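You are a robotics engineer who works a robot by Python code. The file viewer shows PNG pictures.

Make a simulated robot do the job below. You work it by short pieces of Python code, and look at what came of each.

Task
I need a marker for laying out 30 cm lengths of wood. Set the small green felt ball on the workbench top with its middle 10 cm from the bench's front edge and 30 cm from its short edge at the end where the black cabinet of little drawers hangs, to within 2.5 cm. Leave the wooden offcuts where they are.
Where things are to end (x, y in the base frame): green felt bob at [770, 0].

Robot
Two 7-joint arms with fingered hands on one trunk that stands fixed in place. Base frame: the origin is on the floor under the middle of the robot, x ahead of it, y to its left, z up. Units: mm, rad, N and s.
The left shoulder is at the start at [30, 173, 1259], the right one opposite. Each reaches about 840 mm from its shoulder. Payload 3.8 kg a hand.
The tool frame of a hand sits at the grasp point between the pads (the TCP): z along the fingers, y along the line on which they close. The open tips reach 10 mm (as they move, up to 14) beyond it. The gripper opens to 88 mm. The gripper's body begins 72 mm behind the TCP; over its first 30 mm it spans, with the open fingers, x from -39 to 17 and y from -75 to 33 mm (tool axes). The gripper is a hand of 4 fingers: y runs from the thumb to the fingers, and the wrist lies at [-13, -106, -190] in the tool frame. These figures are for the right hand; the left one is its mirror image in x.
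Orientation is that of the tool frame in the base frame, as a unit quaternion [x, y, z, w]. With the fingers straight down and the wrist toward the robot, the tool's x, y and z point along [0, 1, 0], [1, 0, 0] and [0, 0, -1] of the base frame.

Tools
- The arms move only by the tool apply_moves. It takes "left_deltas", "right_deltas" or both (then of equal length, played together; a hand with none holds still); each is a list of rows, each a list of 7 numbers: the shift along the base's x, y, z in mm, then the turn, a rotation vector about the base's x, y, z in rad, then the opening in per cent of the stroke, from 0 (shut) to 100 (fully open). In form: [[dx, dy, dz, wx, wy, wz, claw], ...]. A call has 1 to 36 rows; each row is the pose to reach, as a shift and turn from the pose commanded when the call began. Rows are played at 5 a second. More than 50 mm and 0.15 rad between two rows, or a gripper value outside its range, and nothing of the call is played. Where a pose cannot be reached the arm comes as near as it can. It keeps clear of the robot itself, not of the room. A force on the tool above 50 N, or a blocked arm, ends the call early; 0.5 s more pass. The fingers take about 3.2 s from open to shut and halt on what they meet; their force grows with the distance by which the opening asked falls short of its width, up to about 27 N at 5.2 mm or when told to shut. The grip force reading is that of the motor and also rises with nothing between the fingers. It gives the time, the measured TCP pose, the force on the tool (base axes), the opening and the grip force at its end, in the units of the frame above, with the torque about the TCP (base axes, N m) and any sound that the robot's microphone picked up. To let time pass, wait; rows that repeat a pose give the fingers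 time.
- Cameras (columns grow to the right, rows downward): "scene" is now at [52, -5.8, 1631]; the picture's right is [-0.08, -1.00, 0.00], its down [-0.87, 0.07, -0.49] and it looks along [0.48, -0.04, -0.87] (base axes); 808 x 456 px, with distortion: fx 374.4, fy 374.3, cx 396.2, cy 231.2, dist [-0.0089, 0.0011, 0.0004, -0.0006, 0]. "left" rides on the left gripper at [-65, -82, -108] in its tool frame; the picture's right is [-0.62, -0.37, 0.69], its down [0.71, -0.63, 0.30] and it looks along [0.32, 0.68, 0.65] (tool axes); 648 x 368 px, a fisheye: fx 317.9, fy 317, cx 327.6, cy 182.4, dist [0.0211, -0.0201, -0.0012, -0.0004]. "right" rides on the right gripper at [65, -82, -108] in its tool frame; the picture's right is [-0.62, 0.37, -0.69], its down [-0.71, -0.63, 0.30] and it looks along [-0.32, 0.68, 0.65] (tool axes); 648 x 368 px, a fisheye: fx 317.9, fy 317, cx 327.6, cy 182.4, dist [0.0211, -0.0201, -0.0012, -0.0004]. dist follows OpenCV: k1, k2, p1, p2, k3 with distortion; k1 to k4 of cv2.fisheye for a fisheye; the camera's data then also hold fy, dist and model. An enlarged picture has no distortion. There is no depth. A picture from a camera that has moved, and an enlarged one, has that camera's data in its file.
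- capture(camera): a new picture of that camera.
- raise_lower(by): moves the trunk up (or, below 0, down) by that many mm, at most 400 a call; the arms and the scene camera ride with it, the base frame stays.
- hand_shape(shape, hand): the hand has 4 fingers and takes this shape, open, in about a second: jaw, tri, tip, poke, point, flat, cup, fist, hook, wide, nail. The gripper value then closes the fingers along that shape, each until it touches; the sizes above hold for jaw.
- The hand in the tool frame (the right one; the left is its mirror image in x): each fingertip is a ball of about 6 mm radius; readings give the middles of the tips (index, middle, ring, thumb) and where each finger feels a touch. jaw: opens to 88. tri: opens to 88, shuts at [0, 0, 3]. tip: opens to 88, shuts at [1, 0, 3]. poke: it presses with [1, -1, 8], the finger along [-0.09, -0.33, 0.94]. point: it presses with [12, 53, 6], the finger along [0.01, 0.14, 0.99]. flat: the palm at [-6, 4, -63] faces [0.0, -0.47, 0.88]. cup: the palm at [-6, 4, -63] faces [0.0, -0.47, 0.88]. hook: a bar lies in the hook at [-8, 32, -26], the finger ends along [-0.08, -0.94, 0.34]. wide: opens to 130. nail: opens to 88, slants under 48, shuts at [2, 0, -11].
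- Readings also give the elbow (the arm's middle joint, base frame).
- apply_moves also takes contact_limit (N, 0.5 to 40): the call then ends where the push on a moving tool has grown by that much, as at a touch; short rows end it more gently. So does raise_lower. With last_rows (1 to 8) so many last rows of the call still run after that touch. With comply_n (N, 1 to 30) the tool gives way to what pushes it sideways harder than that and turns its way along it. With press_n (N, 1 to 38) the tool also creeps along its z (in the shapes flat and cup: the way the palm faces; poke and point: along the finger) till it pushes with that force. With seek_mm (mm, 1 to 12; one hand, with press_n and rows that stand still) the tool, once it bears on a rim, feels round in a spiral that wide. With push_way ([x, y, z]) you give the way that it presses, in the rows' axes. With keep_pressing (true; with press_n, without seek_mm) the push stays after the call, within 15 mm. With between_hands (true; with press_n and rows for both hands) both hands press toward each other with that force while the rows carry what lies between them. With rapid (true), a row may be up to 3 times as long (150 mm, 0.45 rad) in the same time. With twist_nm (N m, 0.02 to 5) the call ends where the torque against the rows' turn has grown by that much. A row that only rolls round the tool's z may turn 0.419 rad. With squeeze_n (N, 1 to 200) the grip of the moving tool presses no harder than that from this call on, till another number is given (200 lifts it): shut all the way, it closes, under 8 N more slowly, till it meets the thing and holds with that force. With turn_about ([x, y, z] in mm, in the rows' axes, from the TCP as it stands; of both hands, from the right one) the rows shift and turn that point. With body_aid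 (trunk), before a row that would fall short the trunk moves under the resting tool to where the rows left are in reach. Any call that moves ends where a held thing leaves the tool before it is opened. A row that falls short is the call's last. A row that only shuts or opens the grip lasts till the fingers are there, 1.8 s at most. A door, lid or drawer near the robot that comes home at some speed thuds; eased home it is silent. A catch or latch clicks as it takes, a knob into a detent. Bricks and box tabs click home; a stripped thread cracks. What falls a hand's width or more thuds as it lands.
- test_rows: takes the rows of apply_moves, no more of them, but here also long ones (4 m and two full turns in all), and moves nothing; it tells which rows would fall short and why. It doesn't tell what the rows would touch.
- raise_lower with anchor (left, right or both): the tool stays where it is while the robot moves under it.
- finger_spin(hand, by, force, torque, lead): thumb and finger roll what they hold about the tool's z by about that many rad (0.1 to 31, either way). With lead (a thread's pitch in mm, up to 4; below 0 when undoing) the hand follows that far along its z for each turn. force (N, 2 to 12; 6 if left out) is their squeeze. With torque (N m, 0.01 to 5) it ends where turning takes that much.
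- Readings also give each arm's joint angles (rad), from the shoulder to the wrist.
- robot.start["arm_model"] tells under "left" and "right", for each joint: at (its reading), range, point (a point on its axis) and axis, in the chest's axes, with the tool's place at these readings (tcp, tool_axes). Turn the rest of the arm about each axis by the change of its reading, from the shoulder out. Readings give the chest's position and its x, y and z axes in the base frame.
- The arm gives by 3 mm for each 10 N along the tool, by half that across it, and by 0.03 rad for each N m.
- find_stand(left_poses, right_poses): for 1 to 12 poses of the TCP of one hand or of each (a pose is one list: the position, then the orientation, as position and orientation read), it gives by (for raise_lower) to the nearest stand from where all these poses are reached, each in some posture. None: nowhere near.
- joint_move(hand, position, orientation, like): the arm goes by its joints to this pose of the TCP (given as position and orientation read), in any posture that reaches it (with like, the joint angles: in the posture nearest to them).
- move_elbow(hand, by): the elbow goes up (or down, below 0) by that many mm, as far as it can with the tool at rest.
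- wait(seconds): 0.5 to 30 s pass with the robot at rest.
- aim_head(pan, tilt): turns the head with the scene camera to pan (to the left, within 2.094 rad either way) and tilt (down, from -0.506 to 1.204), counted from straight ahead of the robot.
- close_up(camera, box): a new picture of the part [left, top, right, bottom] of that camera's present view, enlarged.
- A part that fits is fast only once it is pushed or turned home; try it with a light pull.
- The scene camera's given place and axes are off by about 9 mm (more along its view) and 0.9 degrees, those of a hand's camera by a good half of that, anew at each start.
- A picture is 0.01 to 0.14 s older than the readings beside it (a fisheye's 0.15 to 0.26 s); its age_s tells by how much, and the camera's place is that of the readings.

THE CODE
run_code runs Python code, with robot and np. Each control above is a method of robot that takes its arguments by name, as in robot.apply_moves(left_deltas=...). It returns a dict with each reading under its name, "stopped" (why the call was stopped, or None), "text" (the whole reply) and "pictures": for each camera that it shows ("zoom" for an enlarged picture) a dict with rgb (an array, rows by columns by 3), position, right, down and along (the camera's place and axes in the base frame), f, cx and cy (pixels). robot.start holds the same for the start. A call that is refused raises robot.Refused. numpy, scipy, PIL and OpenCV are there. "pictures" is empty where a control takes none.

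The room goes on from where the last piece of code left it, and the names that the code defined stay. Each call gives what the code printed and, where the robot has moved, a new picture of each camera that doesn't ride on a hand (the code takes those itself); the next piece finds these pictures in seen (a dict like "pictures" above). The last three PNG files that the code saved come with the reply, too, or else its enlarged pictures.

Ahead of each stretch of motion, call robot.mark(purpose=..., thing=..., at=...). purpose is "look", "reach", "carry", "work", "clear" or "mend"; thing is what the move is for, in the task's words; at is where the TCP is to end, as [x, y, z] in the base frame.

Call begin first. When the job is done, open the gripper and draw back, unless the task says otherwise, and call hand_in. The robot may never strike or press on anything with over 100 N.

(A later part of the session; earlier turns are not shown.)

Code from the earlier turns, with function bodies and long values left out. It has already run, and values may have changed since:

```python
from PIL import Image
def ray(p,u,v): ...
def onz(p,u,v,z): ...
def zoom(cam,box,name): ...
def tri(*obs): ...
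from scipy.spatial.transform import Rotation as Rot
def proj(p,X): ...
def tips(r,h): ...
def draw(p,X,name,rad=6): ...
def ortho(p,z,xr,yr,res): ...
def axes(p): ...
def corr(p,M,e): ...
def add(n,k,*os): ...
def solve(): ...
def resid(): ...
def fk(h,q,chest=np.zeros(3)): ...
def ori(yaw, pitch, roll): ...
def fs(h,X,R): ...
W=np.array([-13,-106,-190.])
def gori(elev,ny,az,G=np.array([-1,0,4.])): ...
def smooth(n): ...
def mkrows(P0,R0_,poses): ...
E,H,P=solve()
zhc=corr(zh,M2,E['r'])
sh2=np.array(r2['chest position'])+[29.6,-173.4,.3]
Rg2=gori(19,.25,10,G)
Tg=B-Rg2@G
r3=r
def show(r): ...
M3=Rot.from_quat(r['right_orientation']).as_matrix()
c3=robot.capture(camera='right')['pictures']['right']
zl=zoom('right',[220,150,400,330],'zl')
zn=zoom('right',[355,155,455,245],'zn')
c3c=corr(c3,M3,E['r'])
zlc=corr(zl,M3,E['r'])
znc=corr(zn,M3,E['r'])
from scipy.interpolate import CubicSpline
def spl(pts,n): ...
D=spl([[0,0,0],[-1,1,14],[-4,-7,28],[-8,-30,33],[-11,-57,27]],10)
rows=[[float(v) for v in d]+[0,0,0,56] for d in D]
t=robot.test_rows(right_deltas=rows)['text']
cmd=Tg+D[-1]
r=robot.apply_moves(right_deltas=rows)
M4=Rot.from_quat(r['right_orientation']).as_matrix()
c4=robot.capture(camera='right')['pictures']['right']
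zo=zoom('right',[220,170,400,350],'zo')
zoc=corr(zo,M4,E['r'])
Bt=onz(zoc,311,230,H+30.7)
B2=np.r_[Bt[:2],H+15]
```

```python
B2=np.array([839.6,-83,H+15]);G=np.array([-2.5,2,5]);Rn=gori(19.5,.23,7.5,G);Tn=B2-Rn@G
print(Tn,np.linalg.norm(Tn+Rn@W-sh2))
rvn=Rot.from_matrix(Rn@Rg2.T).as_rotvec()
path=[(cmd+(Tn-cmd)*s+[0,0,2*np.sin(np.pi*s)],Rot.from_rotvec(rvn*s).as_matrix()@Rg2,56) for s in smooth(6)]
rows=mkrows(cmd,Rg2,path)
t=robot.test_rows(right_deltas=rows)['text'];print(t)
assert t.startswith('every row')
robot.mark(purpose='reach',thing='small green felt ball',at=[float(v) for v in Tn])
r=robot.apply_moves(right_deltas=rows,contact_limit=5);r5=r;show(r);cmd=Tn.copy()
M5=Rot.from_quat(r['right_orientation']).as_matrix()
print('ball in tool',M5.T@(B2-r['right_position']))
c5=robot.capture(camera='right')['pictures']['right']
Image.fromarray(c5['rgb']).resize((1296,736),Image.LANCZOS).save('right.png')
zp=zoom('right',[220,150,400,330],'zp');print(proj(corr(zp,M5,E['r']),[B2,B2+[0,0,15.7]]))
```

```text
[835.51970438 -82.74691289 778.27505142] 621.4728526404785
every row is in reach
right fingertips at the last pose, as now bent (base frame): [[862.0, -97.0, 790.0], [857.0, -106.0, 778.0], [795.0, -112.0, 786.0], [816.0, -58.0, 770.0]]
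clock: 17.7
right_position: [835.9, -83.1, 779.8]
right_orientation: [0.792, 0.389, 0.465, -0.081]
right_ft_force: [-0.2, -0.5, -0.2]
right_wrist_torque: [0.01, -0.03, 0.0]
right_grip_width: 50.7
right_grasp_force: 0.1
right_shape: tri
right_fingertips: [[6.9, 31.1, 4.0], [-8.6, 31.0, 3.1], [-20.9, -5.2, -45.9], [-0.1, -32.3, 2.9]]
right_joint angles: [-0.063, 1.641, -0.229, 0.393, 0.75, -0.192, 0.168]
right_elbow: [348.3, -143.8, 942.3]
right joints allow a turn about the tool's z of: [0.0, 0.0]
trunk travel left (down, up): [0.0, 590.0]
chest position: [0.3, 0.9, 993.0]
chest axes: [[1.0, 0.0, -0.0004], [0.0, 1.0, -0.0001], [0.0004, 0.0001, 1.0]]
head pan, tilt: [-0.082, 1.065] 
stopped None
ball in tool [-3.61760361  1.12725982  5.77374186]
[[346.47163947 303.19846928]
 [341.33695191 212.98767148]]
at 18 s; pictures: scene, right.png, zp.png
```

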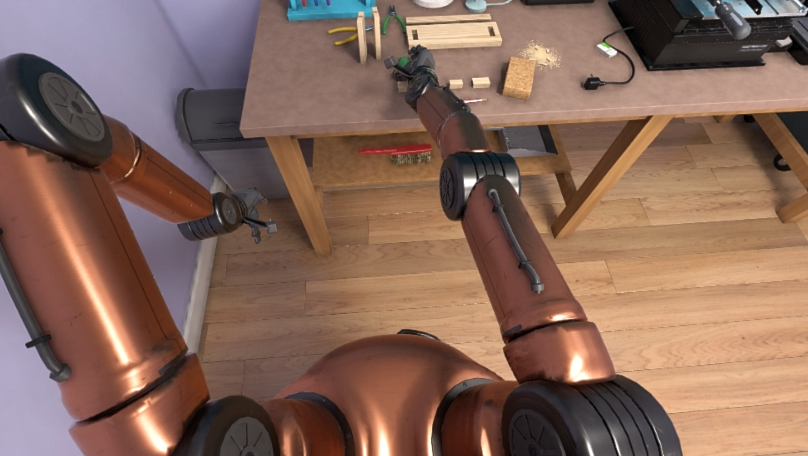

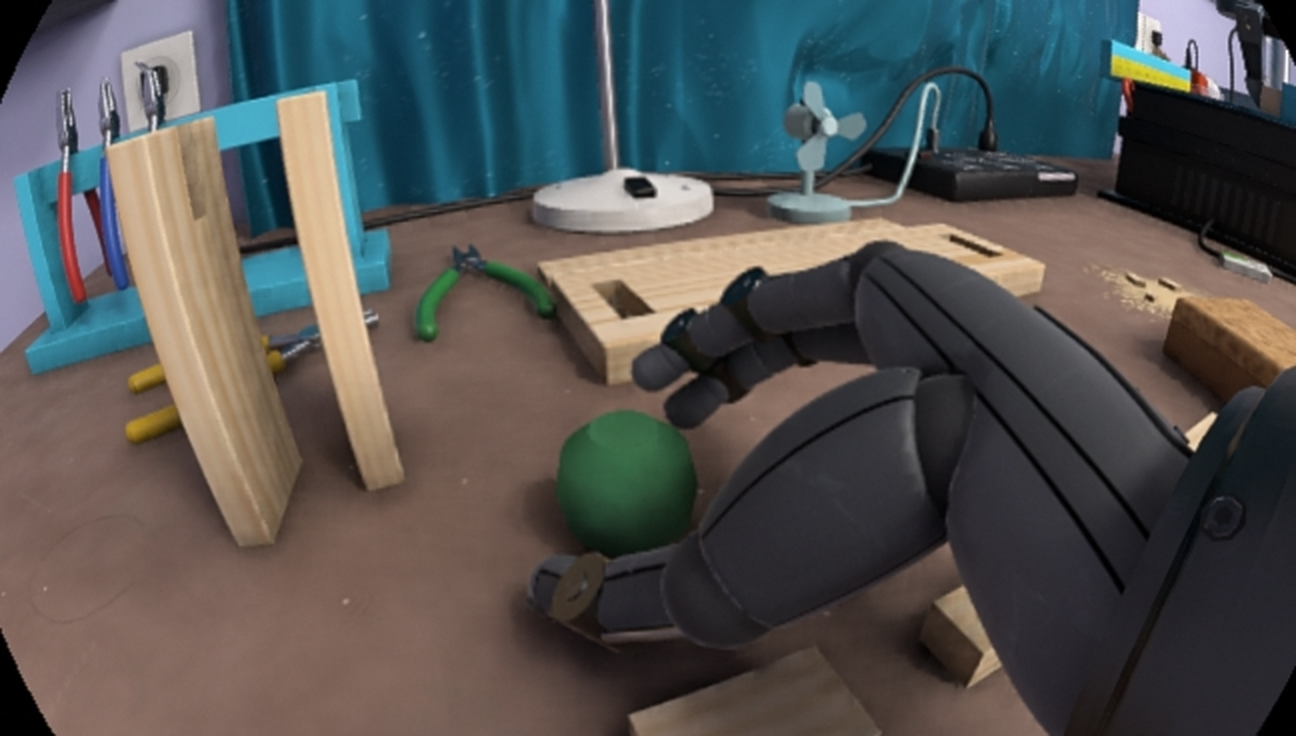

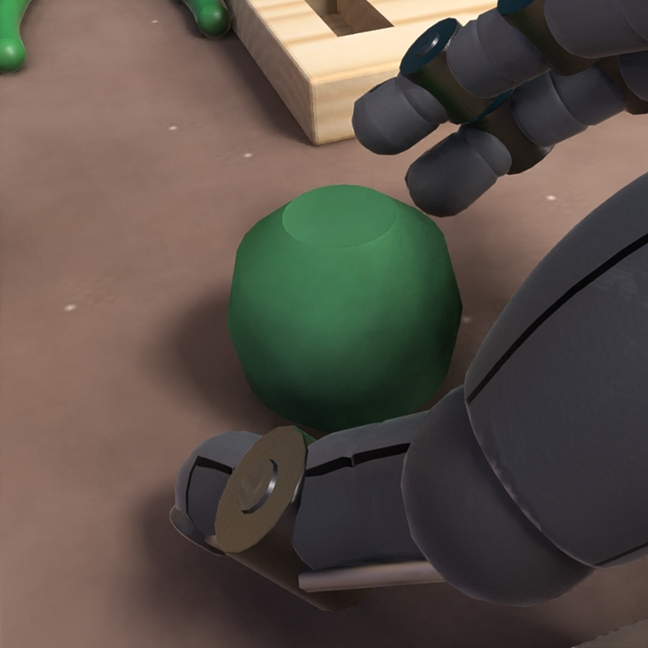

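```python
d=Rn@np.array([-1,0,1.7]);cmd=Tn+d
robot.mark(purpose='reach',thing='small green felt ball',at=[float(v) for v in cmd])
row=[float(v) for v in d]+[0,0,0,0]
r=robot.apply_moves(right_deltas=[row[:6]+[50],row],squeeze_n=5);r6=r;show(r)
M6=Rot.from_quat(r['right_orientation']).as_matrix()
zq=zoom('right',[220,150,400,330],'zq')
zr=zoom('scene',[370,35,450,100],'zr')
```

```text
clock: 19.6
right_position: [836.2, -80.7, 777.3]
right_orientation: [0.791, 0.389, 0.465, -0.081]
right_ft_force: [-0.2, 1.0, 0.4]
right_wrist_torque: [-0.02, -0.02, 0.01]
right_grip_width: 28.6
right_grasp_force: 3.7
right_shape: tri
right_fingertips: [[7.0, 17.7, 3.0], [-7.3, 19.4, 2.9], [-21.0, -6.3, -50.4], [-0.7, -20.9, 3.2]]
right_touch: [[5.5, 14.2, 2.4], [-7.1, 15.1, 1.8], -, [-0.3, -16.0, 3.4]]
right_joint angles: [-0.061, 1.665, -0.248, 0.351, 0.831, -0.178, 0.106]
right_elbow: [344.9, -143.6, 935.2]
right joints allow a turn about the tool's z of: [0.0, 0.0]
trunk travel left (down, up): [0.0, 590.0]
chest position: [0.3, 0.9, 993.0]
chest axes: [[1.0, 0.0, -0.0004], [0.0, 1.0, -0.0001], [0.0004, 0.0001, 1.0]]
head pan, tilt: [-0.082, 1.065] 
stopped None
at 20 s; pictures: scene, zq.png, zr.png
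```

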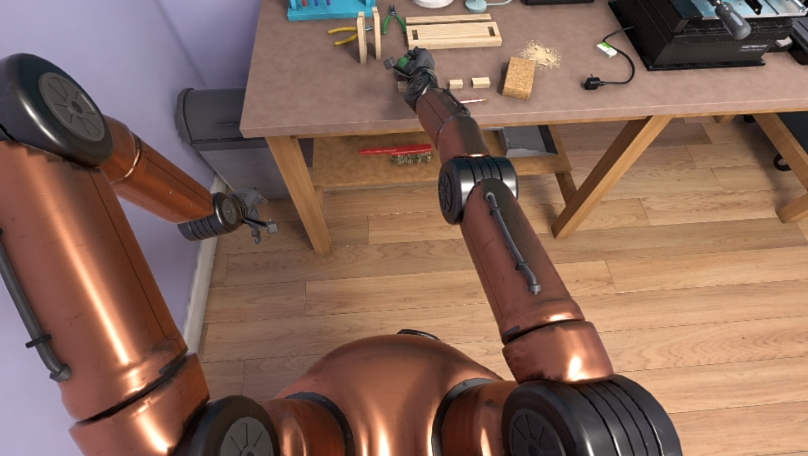

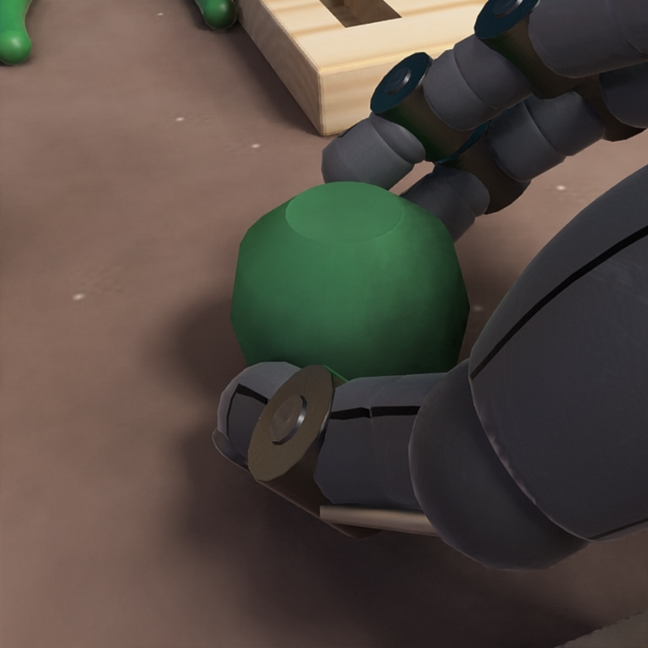

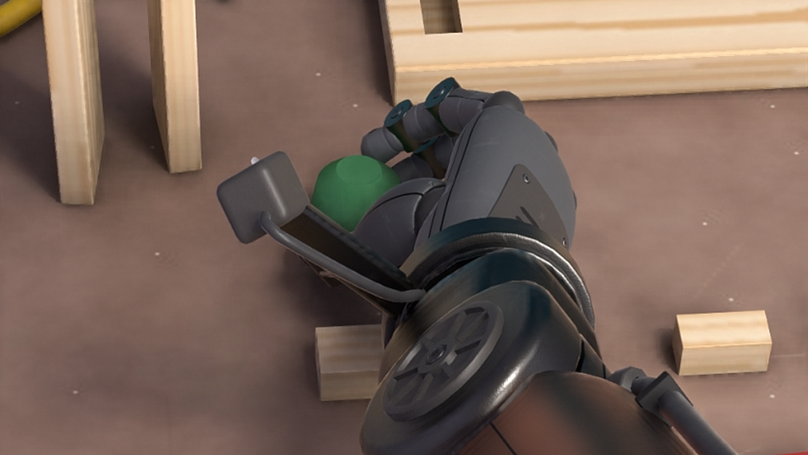

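```python
Gh=np.array([-2.5,0,4.]);goal=np.array([770.5,-0.7])
Tp=np.r_[goal-(Rn@Gh)[:2],cmd[2]];dd=Tp-cmd;print(Tp,dd)
D=spl([[0,0,0],[-3,1,18],[dd[0]*.22,dd[1]*.18,34],[dd[0]*.55,dd[1]*.55,38],[dd[0]*.92,dd[1]*.92,25],[dd[0],dd[1],8]],14)
rows=[[float(v) for v in d]+[0,0,0,0] for d in D]
t=robot.test_rows(right_deltas=rows)['text'];print(t)
assert t.startswith('every row')
robot.mark(purpose='carry',thing='small green felt ball',at=[float(v) for v in Tp])
r=robot.apply_moves(right_deltas=rows);r7=r;show(r);cmd=cmd+D[-1]
M7=Rot.from_quat(r['right_orientation']).as_matrix()
c7=robot.capture(camera='right')['pictures']['right']
Image.fromarray(c7['rgb']).resize((1296,736),Image.LANCZOS).save('right.png')
zs=zoom('right',[220,150,400,330],'zs')
```

```text
[768.47320005  -1.32702295 776.53461953] [-67.92451305  81.11989407   0.        ]
every row is in reach
right fingertips at the last pose, as now bent (base frame): [[785.0, -8.0, 794.0], [782.0, -16.0, 783.0], [726.0, -32.0, 795.0], [757.0, 16.0, 779.0]]
clock: 22.7
right_position: [769.5, 0.4, 784.7]
right_orientation: [0.792, 0.389, 0.465, -0.081]
right_ft_force: [-0.1, 1.1, 0.3]
right_wrist_torque: [0.03, -0.02, -0.01]
right_grip_width: 26.1
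right_grasp_force: 4.1
right_shape: tri
right_fingertips: [[7.9, 17.8, 3.5], [-7.3, 19.4, 2.9], [-21.6, -4.0, -53.6], [1.1, -20.9, 1.1]]
right_touch: [[5.8, 13.4, 2.6], [-6.6, 14.6, 3.0], -, [0.1, -15.6, 3.2]]
right_joint angles: [-0.239, 1.388, -0.141, 1.058, 0.524, -0.599, 0.421]
right_elbow: [345.1, -115.8, 1044.2]
right joints allow a turn about the tool's z of: [1.047, -1.571]
trunk travel left (down, up): [0.0, 590.0]
chest position: [0.5, 0.5, 993.9]
chest axes: [[1.0, 0.0, -0.0004], [0.0, 1.0, -0.0001], [0.0004, 0.0001, 1.0]]
head pan, tilt: [-0.082, 1.065] 
stopped None
at 23 s; pictures: scene, right.png, zs.png
```

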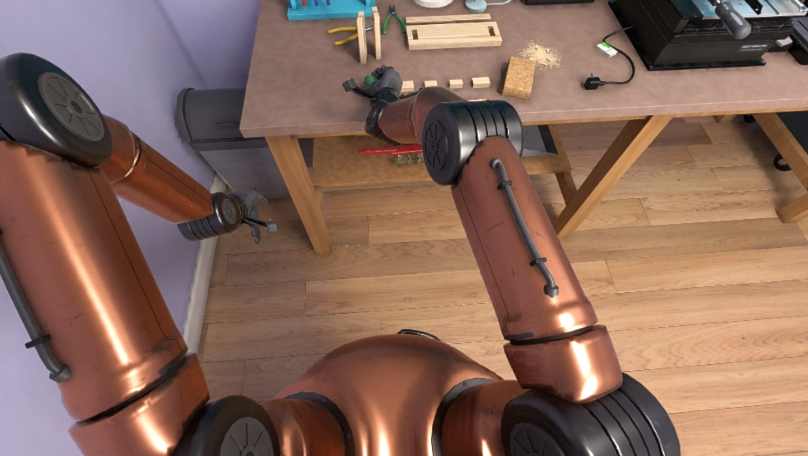

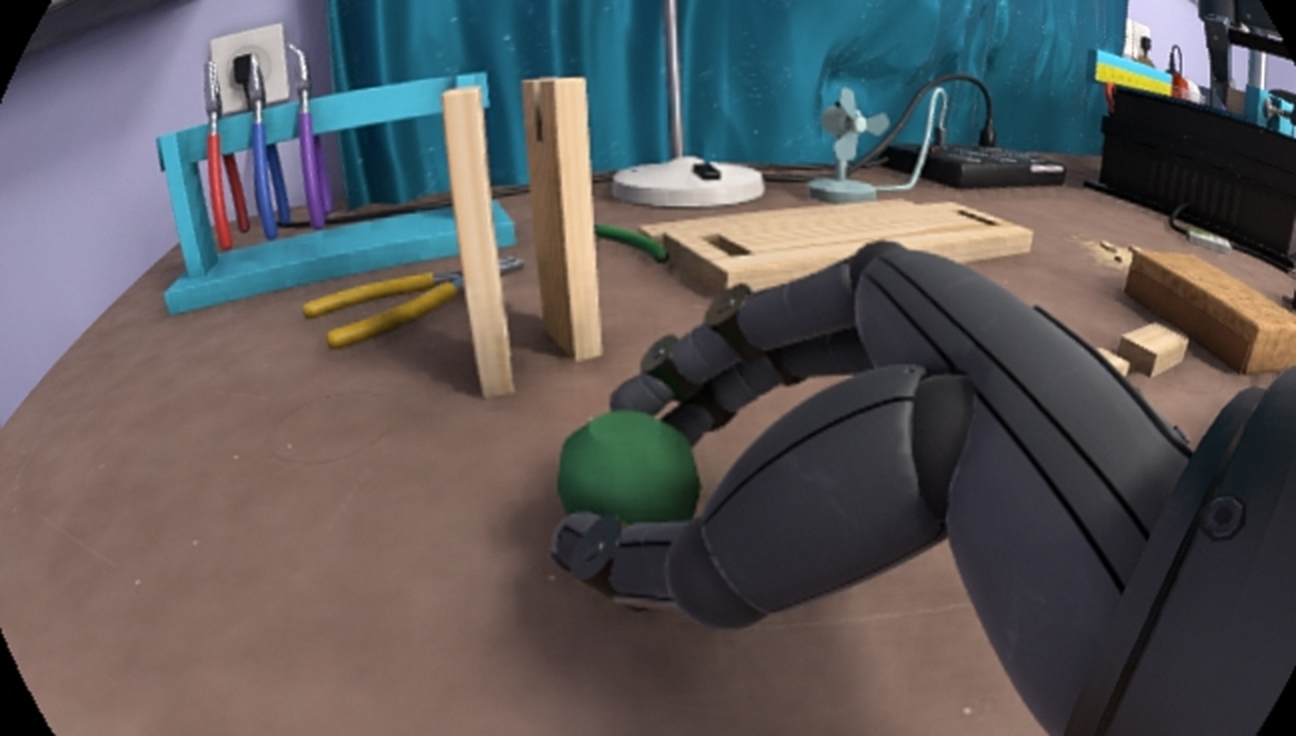

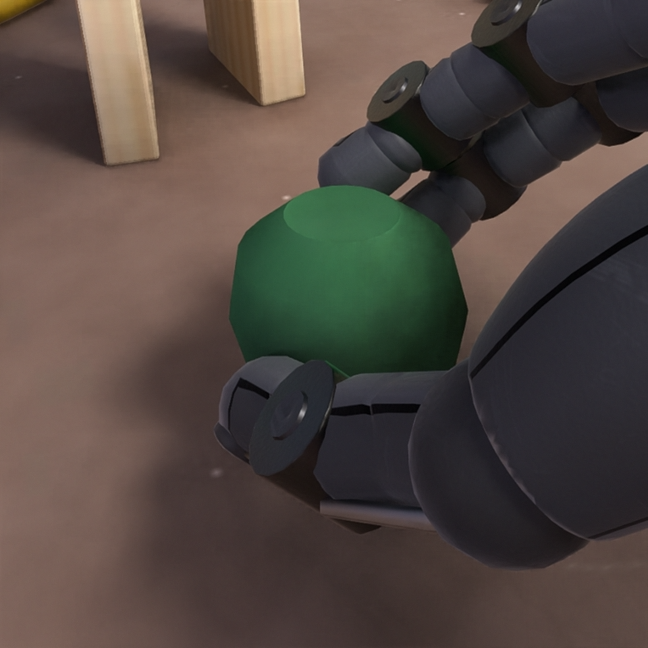

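```python
robot.mark(purpose='carry',thing='small green felt ball',at=[float(v) for v in Tp])
r=robot.apply_moves(right_deltas=[[0,0,-z,0,0,0,0] for z in (2.5,5,6.5,7.5,8.5,9.3)],contact_limit=2.5);r8=r;show(r)
zt=zoom('right',[220,150,400,330],'zt')
```

```text
clock: 24.1
right_position: [768.9, -0.6, 776.3]
right_orientation: [0.791, 0.389, 0.466, -0.08]
right_ft_force: [-0.1, 0.4, 1.9]
right_wrist_torque: [-0.01, -0.03, 0.0]
right_grip_width: 26.1
right_grasp_force: 4.2
right_shape: tri
right_fingertips: [[7.9, 17.8, 3.5], [-7.3, 19.4, 2.9], [-21.6, -4.0, -53.6], [1.1, -20.9, 1.1]]
right_touch: [[6.0, 13.7, 2.9], [-5.9, 13.9, 2.5], -, [-0.6, -15.1, 2.5]]
right_joint angles: [-0.232, 1.407, -0.138, 1.045, 0.511, -0.604, 0.431]
right_elbow: [343.2, -114.6, 1033.5]
right joints allow a turn about the tool's z of: [1.047, -1.571]
trunk travel left (down, up): [0.0, 590.0]
chest position: [0.3, 0.5, 993.9]
chest axes: [[1.0, 0.0, -0.0002], [0.0, 1.0, -0.0001], [0.0002, 0.0001, 1.0]]
head pan, tilt: [-0.082, 1.065] 
stopped None
at 24 s; pictures: scene, zt.png
```

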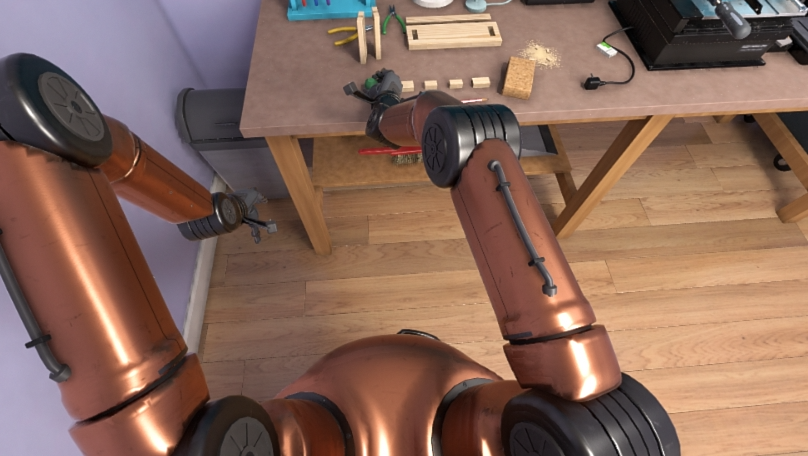

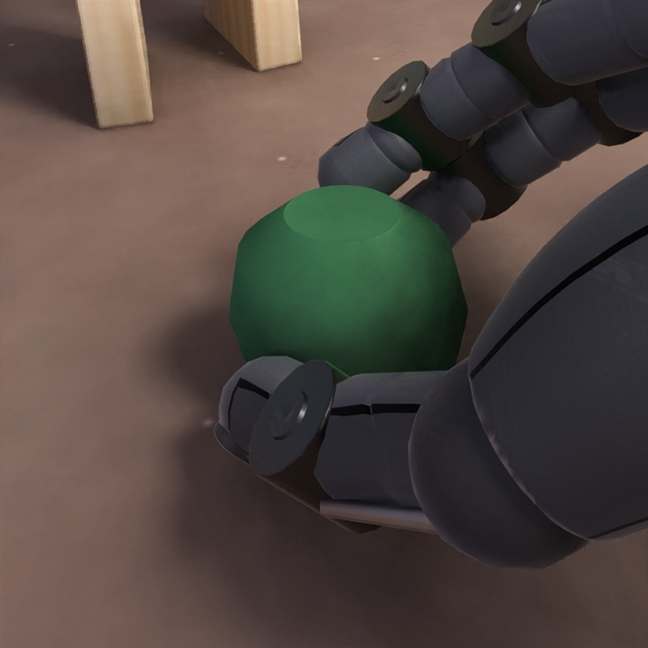

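```python
cmd=cmd+[0,0,-9.3]
back=-125*Rn[:,2]+[0,0,45]
robot.mark(purpose='clear',thing='small green felt ball',at=[float(v) for v in cmd+back+[0,0,2]])
r=robot.apply_moves(right_deltas=[[0,0,.4,0,0,0,38],[0,0,.8,0,0,0,44],[0,0,1.4,0,0,0,50],[0,0,2,0,0,0,56]]);show(r)
assert r['right_grip_width']>44
rows=[[float(v) for v in back*s]+[0,0,0,float(56+44*s)] for s in smooth(11)]
t=robot.test_rows(right_deltas=rows)['text'];print(t)
assert t.startswith('every row')
r=robot.apply_moves(right_deltas=rows);r9=r;show(r)
M9=Rot.from_quat(r['right_orientation']).as_matrix()
c9=robot.capture(camera='right')['pictures']['right']
Image.fromarray(c9['rgb']).resize((1296,736),Image.LANCZOS).save('right.png')
zu=zoom('scene',[225,0,545,150],'zu')
zv=zoom('scene',[230,55,420,145],'zv')
```

```text
clock: 26.3
right_position: [770.8, 0.7, 778.1]
right_orientation: [0.792, 0.389, 0.465, -0.081]
right_ft_force: [-0.8, 0.8, -0.6]
right_wrist_torque: [0.01, 0.01, 0.0]
right_grip_width: 48.2
right_grasp_force: 0.0
right_shape: tri
right_fingertips: [[7.1, 30.0, 3.9], [-7.1, 29.8, 2.8], [-21.4, -6.3, -46.6], [0.9, -30.7, 3.0]]
right_joint angles: [-0.232, 1.403, -0.14, 1.044, 0.517, -0.6, 0.426]
right_elbow: [345.6, -114.3, 1036.6]
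right joints allow a turn about the tool's z of: [1.047, -1.571]
trunk travel left (down, up): [0.0, 590.0]
chest position: [0.5, 0.5, 993.9]
chest axes: [[1.0, 0.0, -0.0004], [0.0, 1.0, -0.0001], [0.0004, 0.0001, 1.0]]
head pan, tilt: [-0.082, 1.065] 
stopped None
every row is in reach
right fingertips at the last pose, as now bent (base frame): [[710.0, -77.0, 903.0], [706.0, -85.0, 892.0], [644.0, -92.0, 900.0], [666.0, -39.0, 884.0]]
clock: 28.9
right_position: [684.1, -61.2, 893.1]
right_orientation: [0.792, 0.389, 0.465, -0.081]
right_ft_force: [-0.4, 0.1, 1.0]
right_wrist_torque: [-0.02, -0.03, 0.03]
right_grip_width: 86.6
right_grasp_force: 0.0
right_shape: tri
right_fingertips: [[6.4, 48.7, 2.2], [-6.7, 50.8, 4.2], [-21.4, -6.3, -46.6], [0.7, -50.3, 1.2]]
right_joint angles: [-0.243, 0.88, -0.122, 1.719, 0.38, -0.744, 0.52]
right_elbow: [295.5, -177.1, 1180.1]
right joints allow a turn about the tool's z of: [5.411, -6.283]
trunk travel left (down, up): [0.0, 590.0]
chest position: [0.4, 0.5, 993.9]
chest axes: [[1.0, 0.0, -0.0003], [0.0, 1.0, -0.0001], [0.0003, 0.0001, 1.0]]
head pan, tilt: [-0.082, 1.065] 
stopped None
at 29 s; pictures: scene, right.png, zu.png, zv.png
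```

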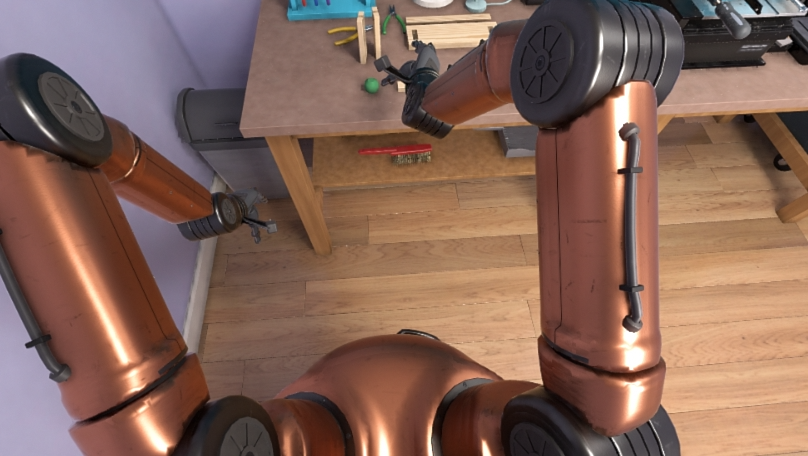

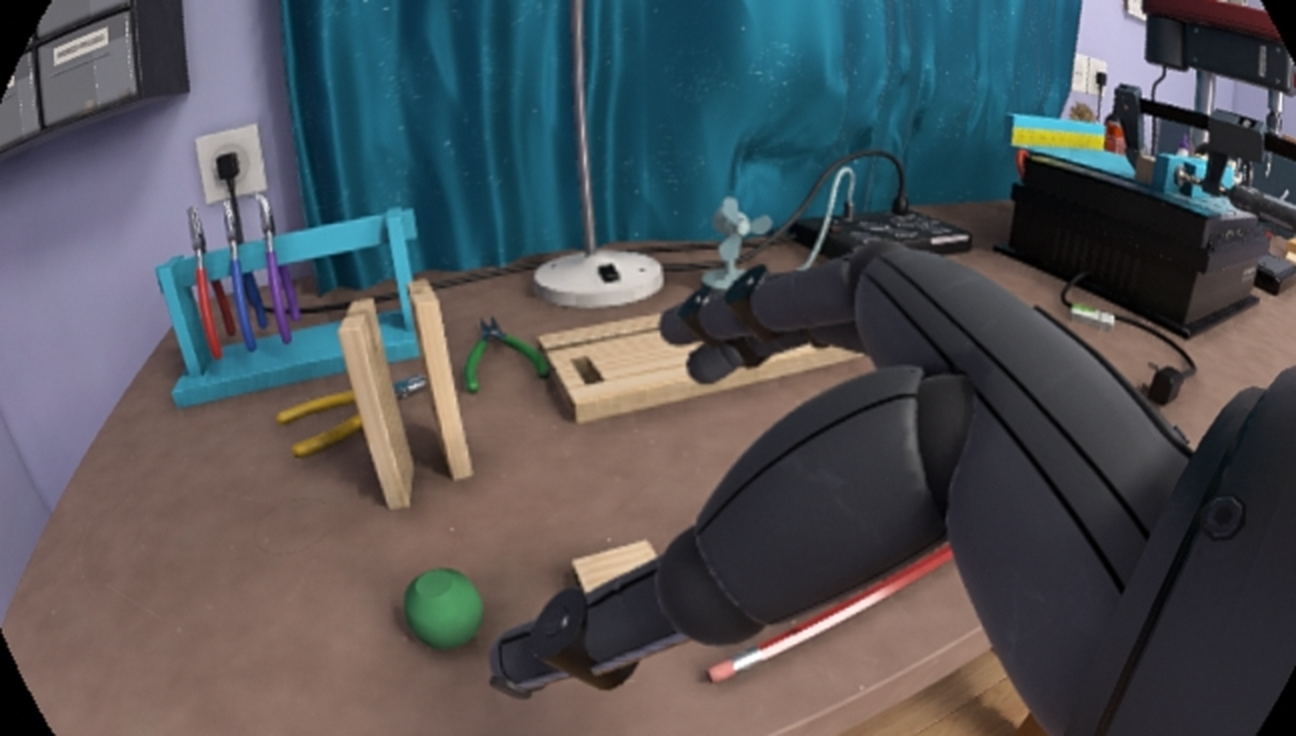

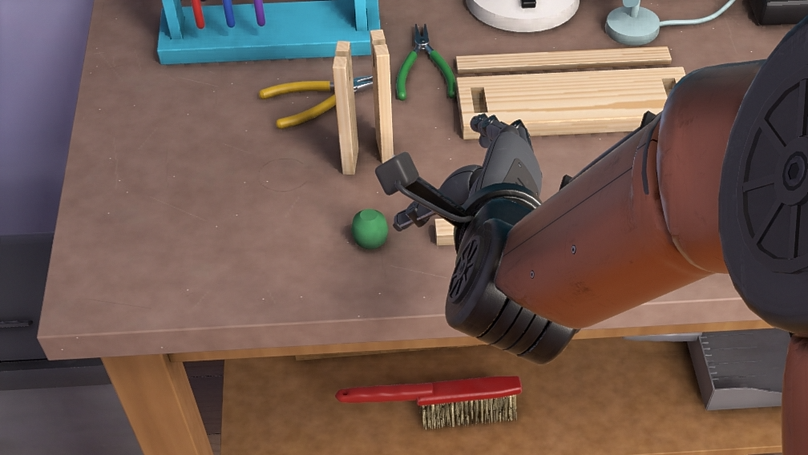

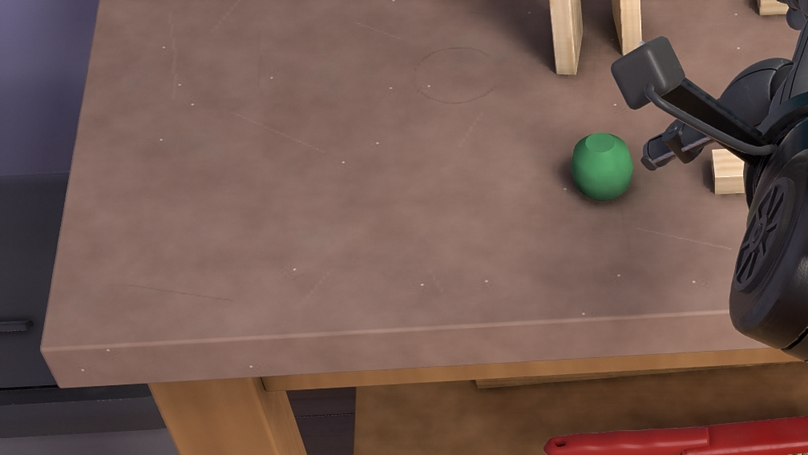

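```python
zvc=corr(zv,axes(zv),E['s'])
b=onz(zvc,602.5,167,H+15);c=onz(zvc,40,349,H);f=onz(zvc,725,312,H);l=onz(zvc,99,0,H)
dist=lambda a,e:abs(np.cross((e-a)/np.linalg.norm(e-a),b-a)[2])
print(b,c,f,l,'front',dist(c,f),'short edge',dist(c,l))
print('hand cam',onz(corr(c9,M9,E['r']),443/2-.25,608/2-.25,H+15))
print('offcut',onz(zvc,715,195,H),P['o1FLb'],'board',onz(zvc,577,74,H),P['b1foot'])
zw=zoom('scene',[230,55,420,145],'zw')
```

```text
[767.68541268  -0.55406459 773.96957414] [671.47164727 298.82937721 758.96957414] [669.79954567 -60.18561486 758.96957414] [955.01790938 297.68685082 758.96957414] front 97.60707620047887 short edge 298.99332907523376
hand cam [770.42047876   1.53979582 773.96957414]
offcut [758.11897302 -61.87621536 758.96957414] [759.08619138 -61.85137041 758.95588033] board [865.04376925  10.86125129 758.96957414] [864.66644383  11.40591835 758.95332711]
at 29 s; pictures: zw.png
```

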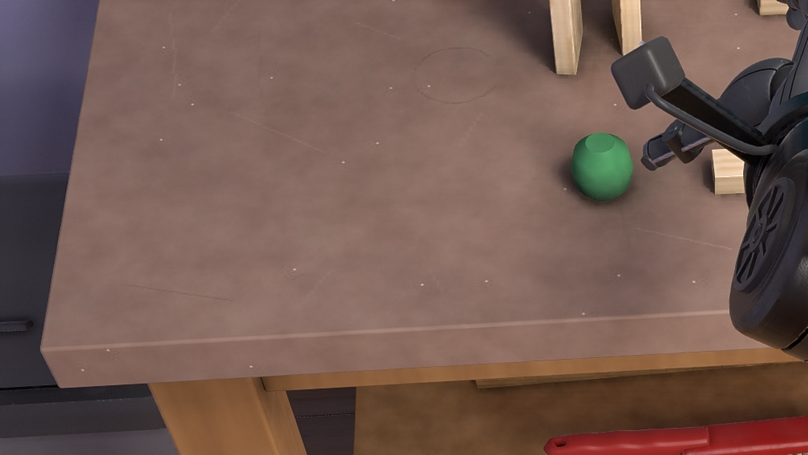

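Request:
hand_in()

```text
Handed in.
```

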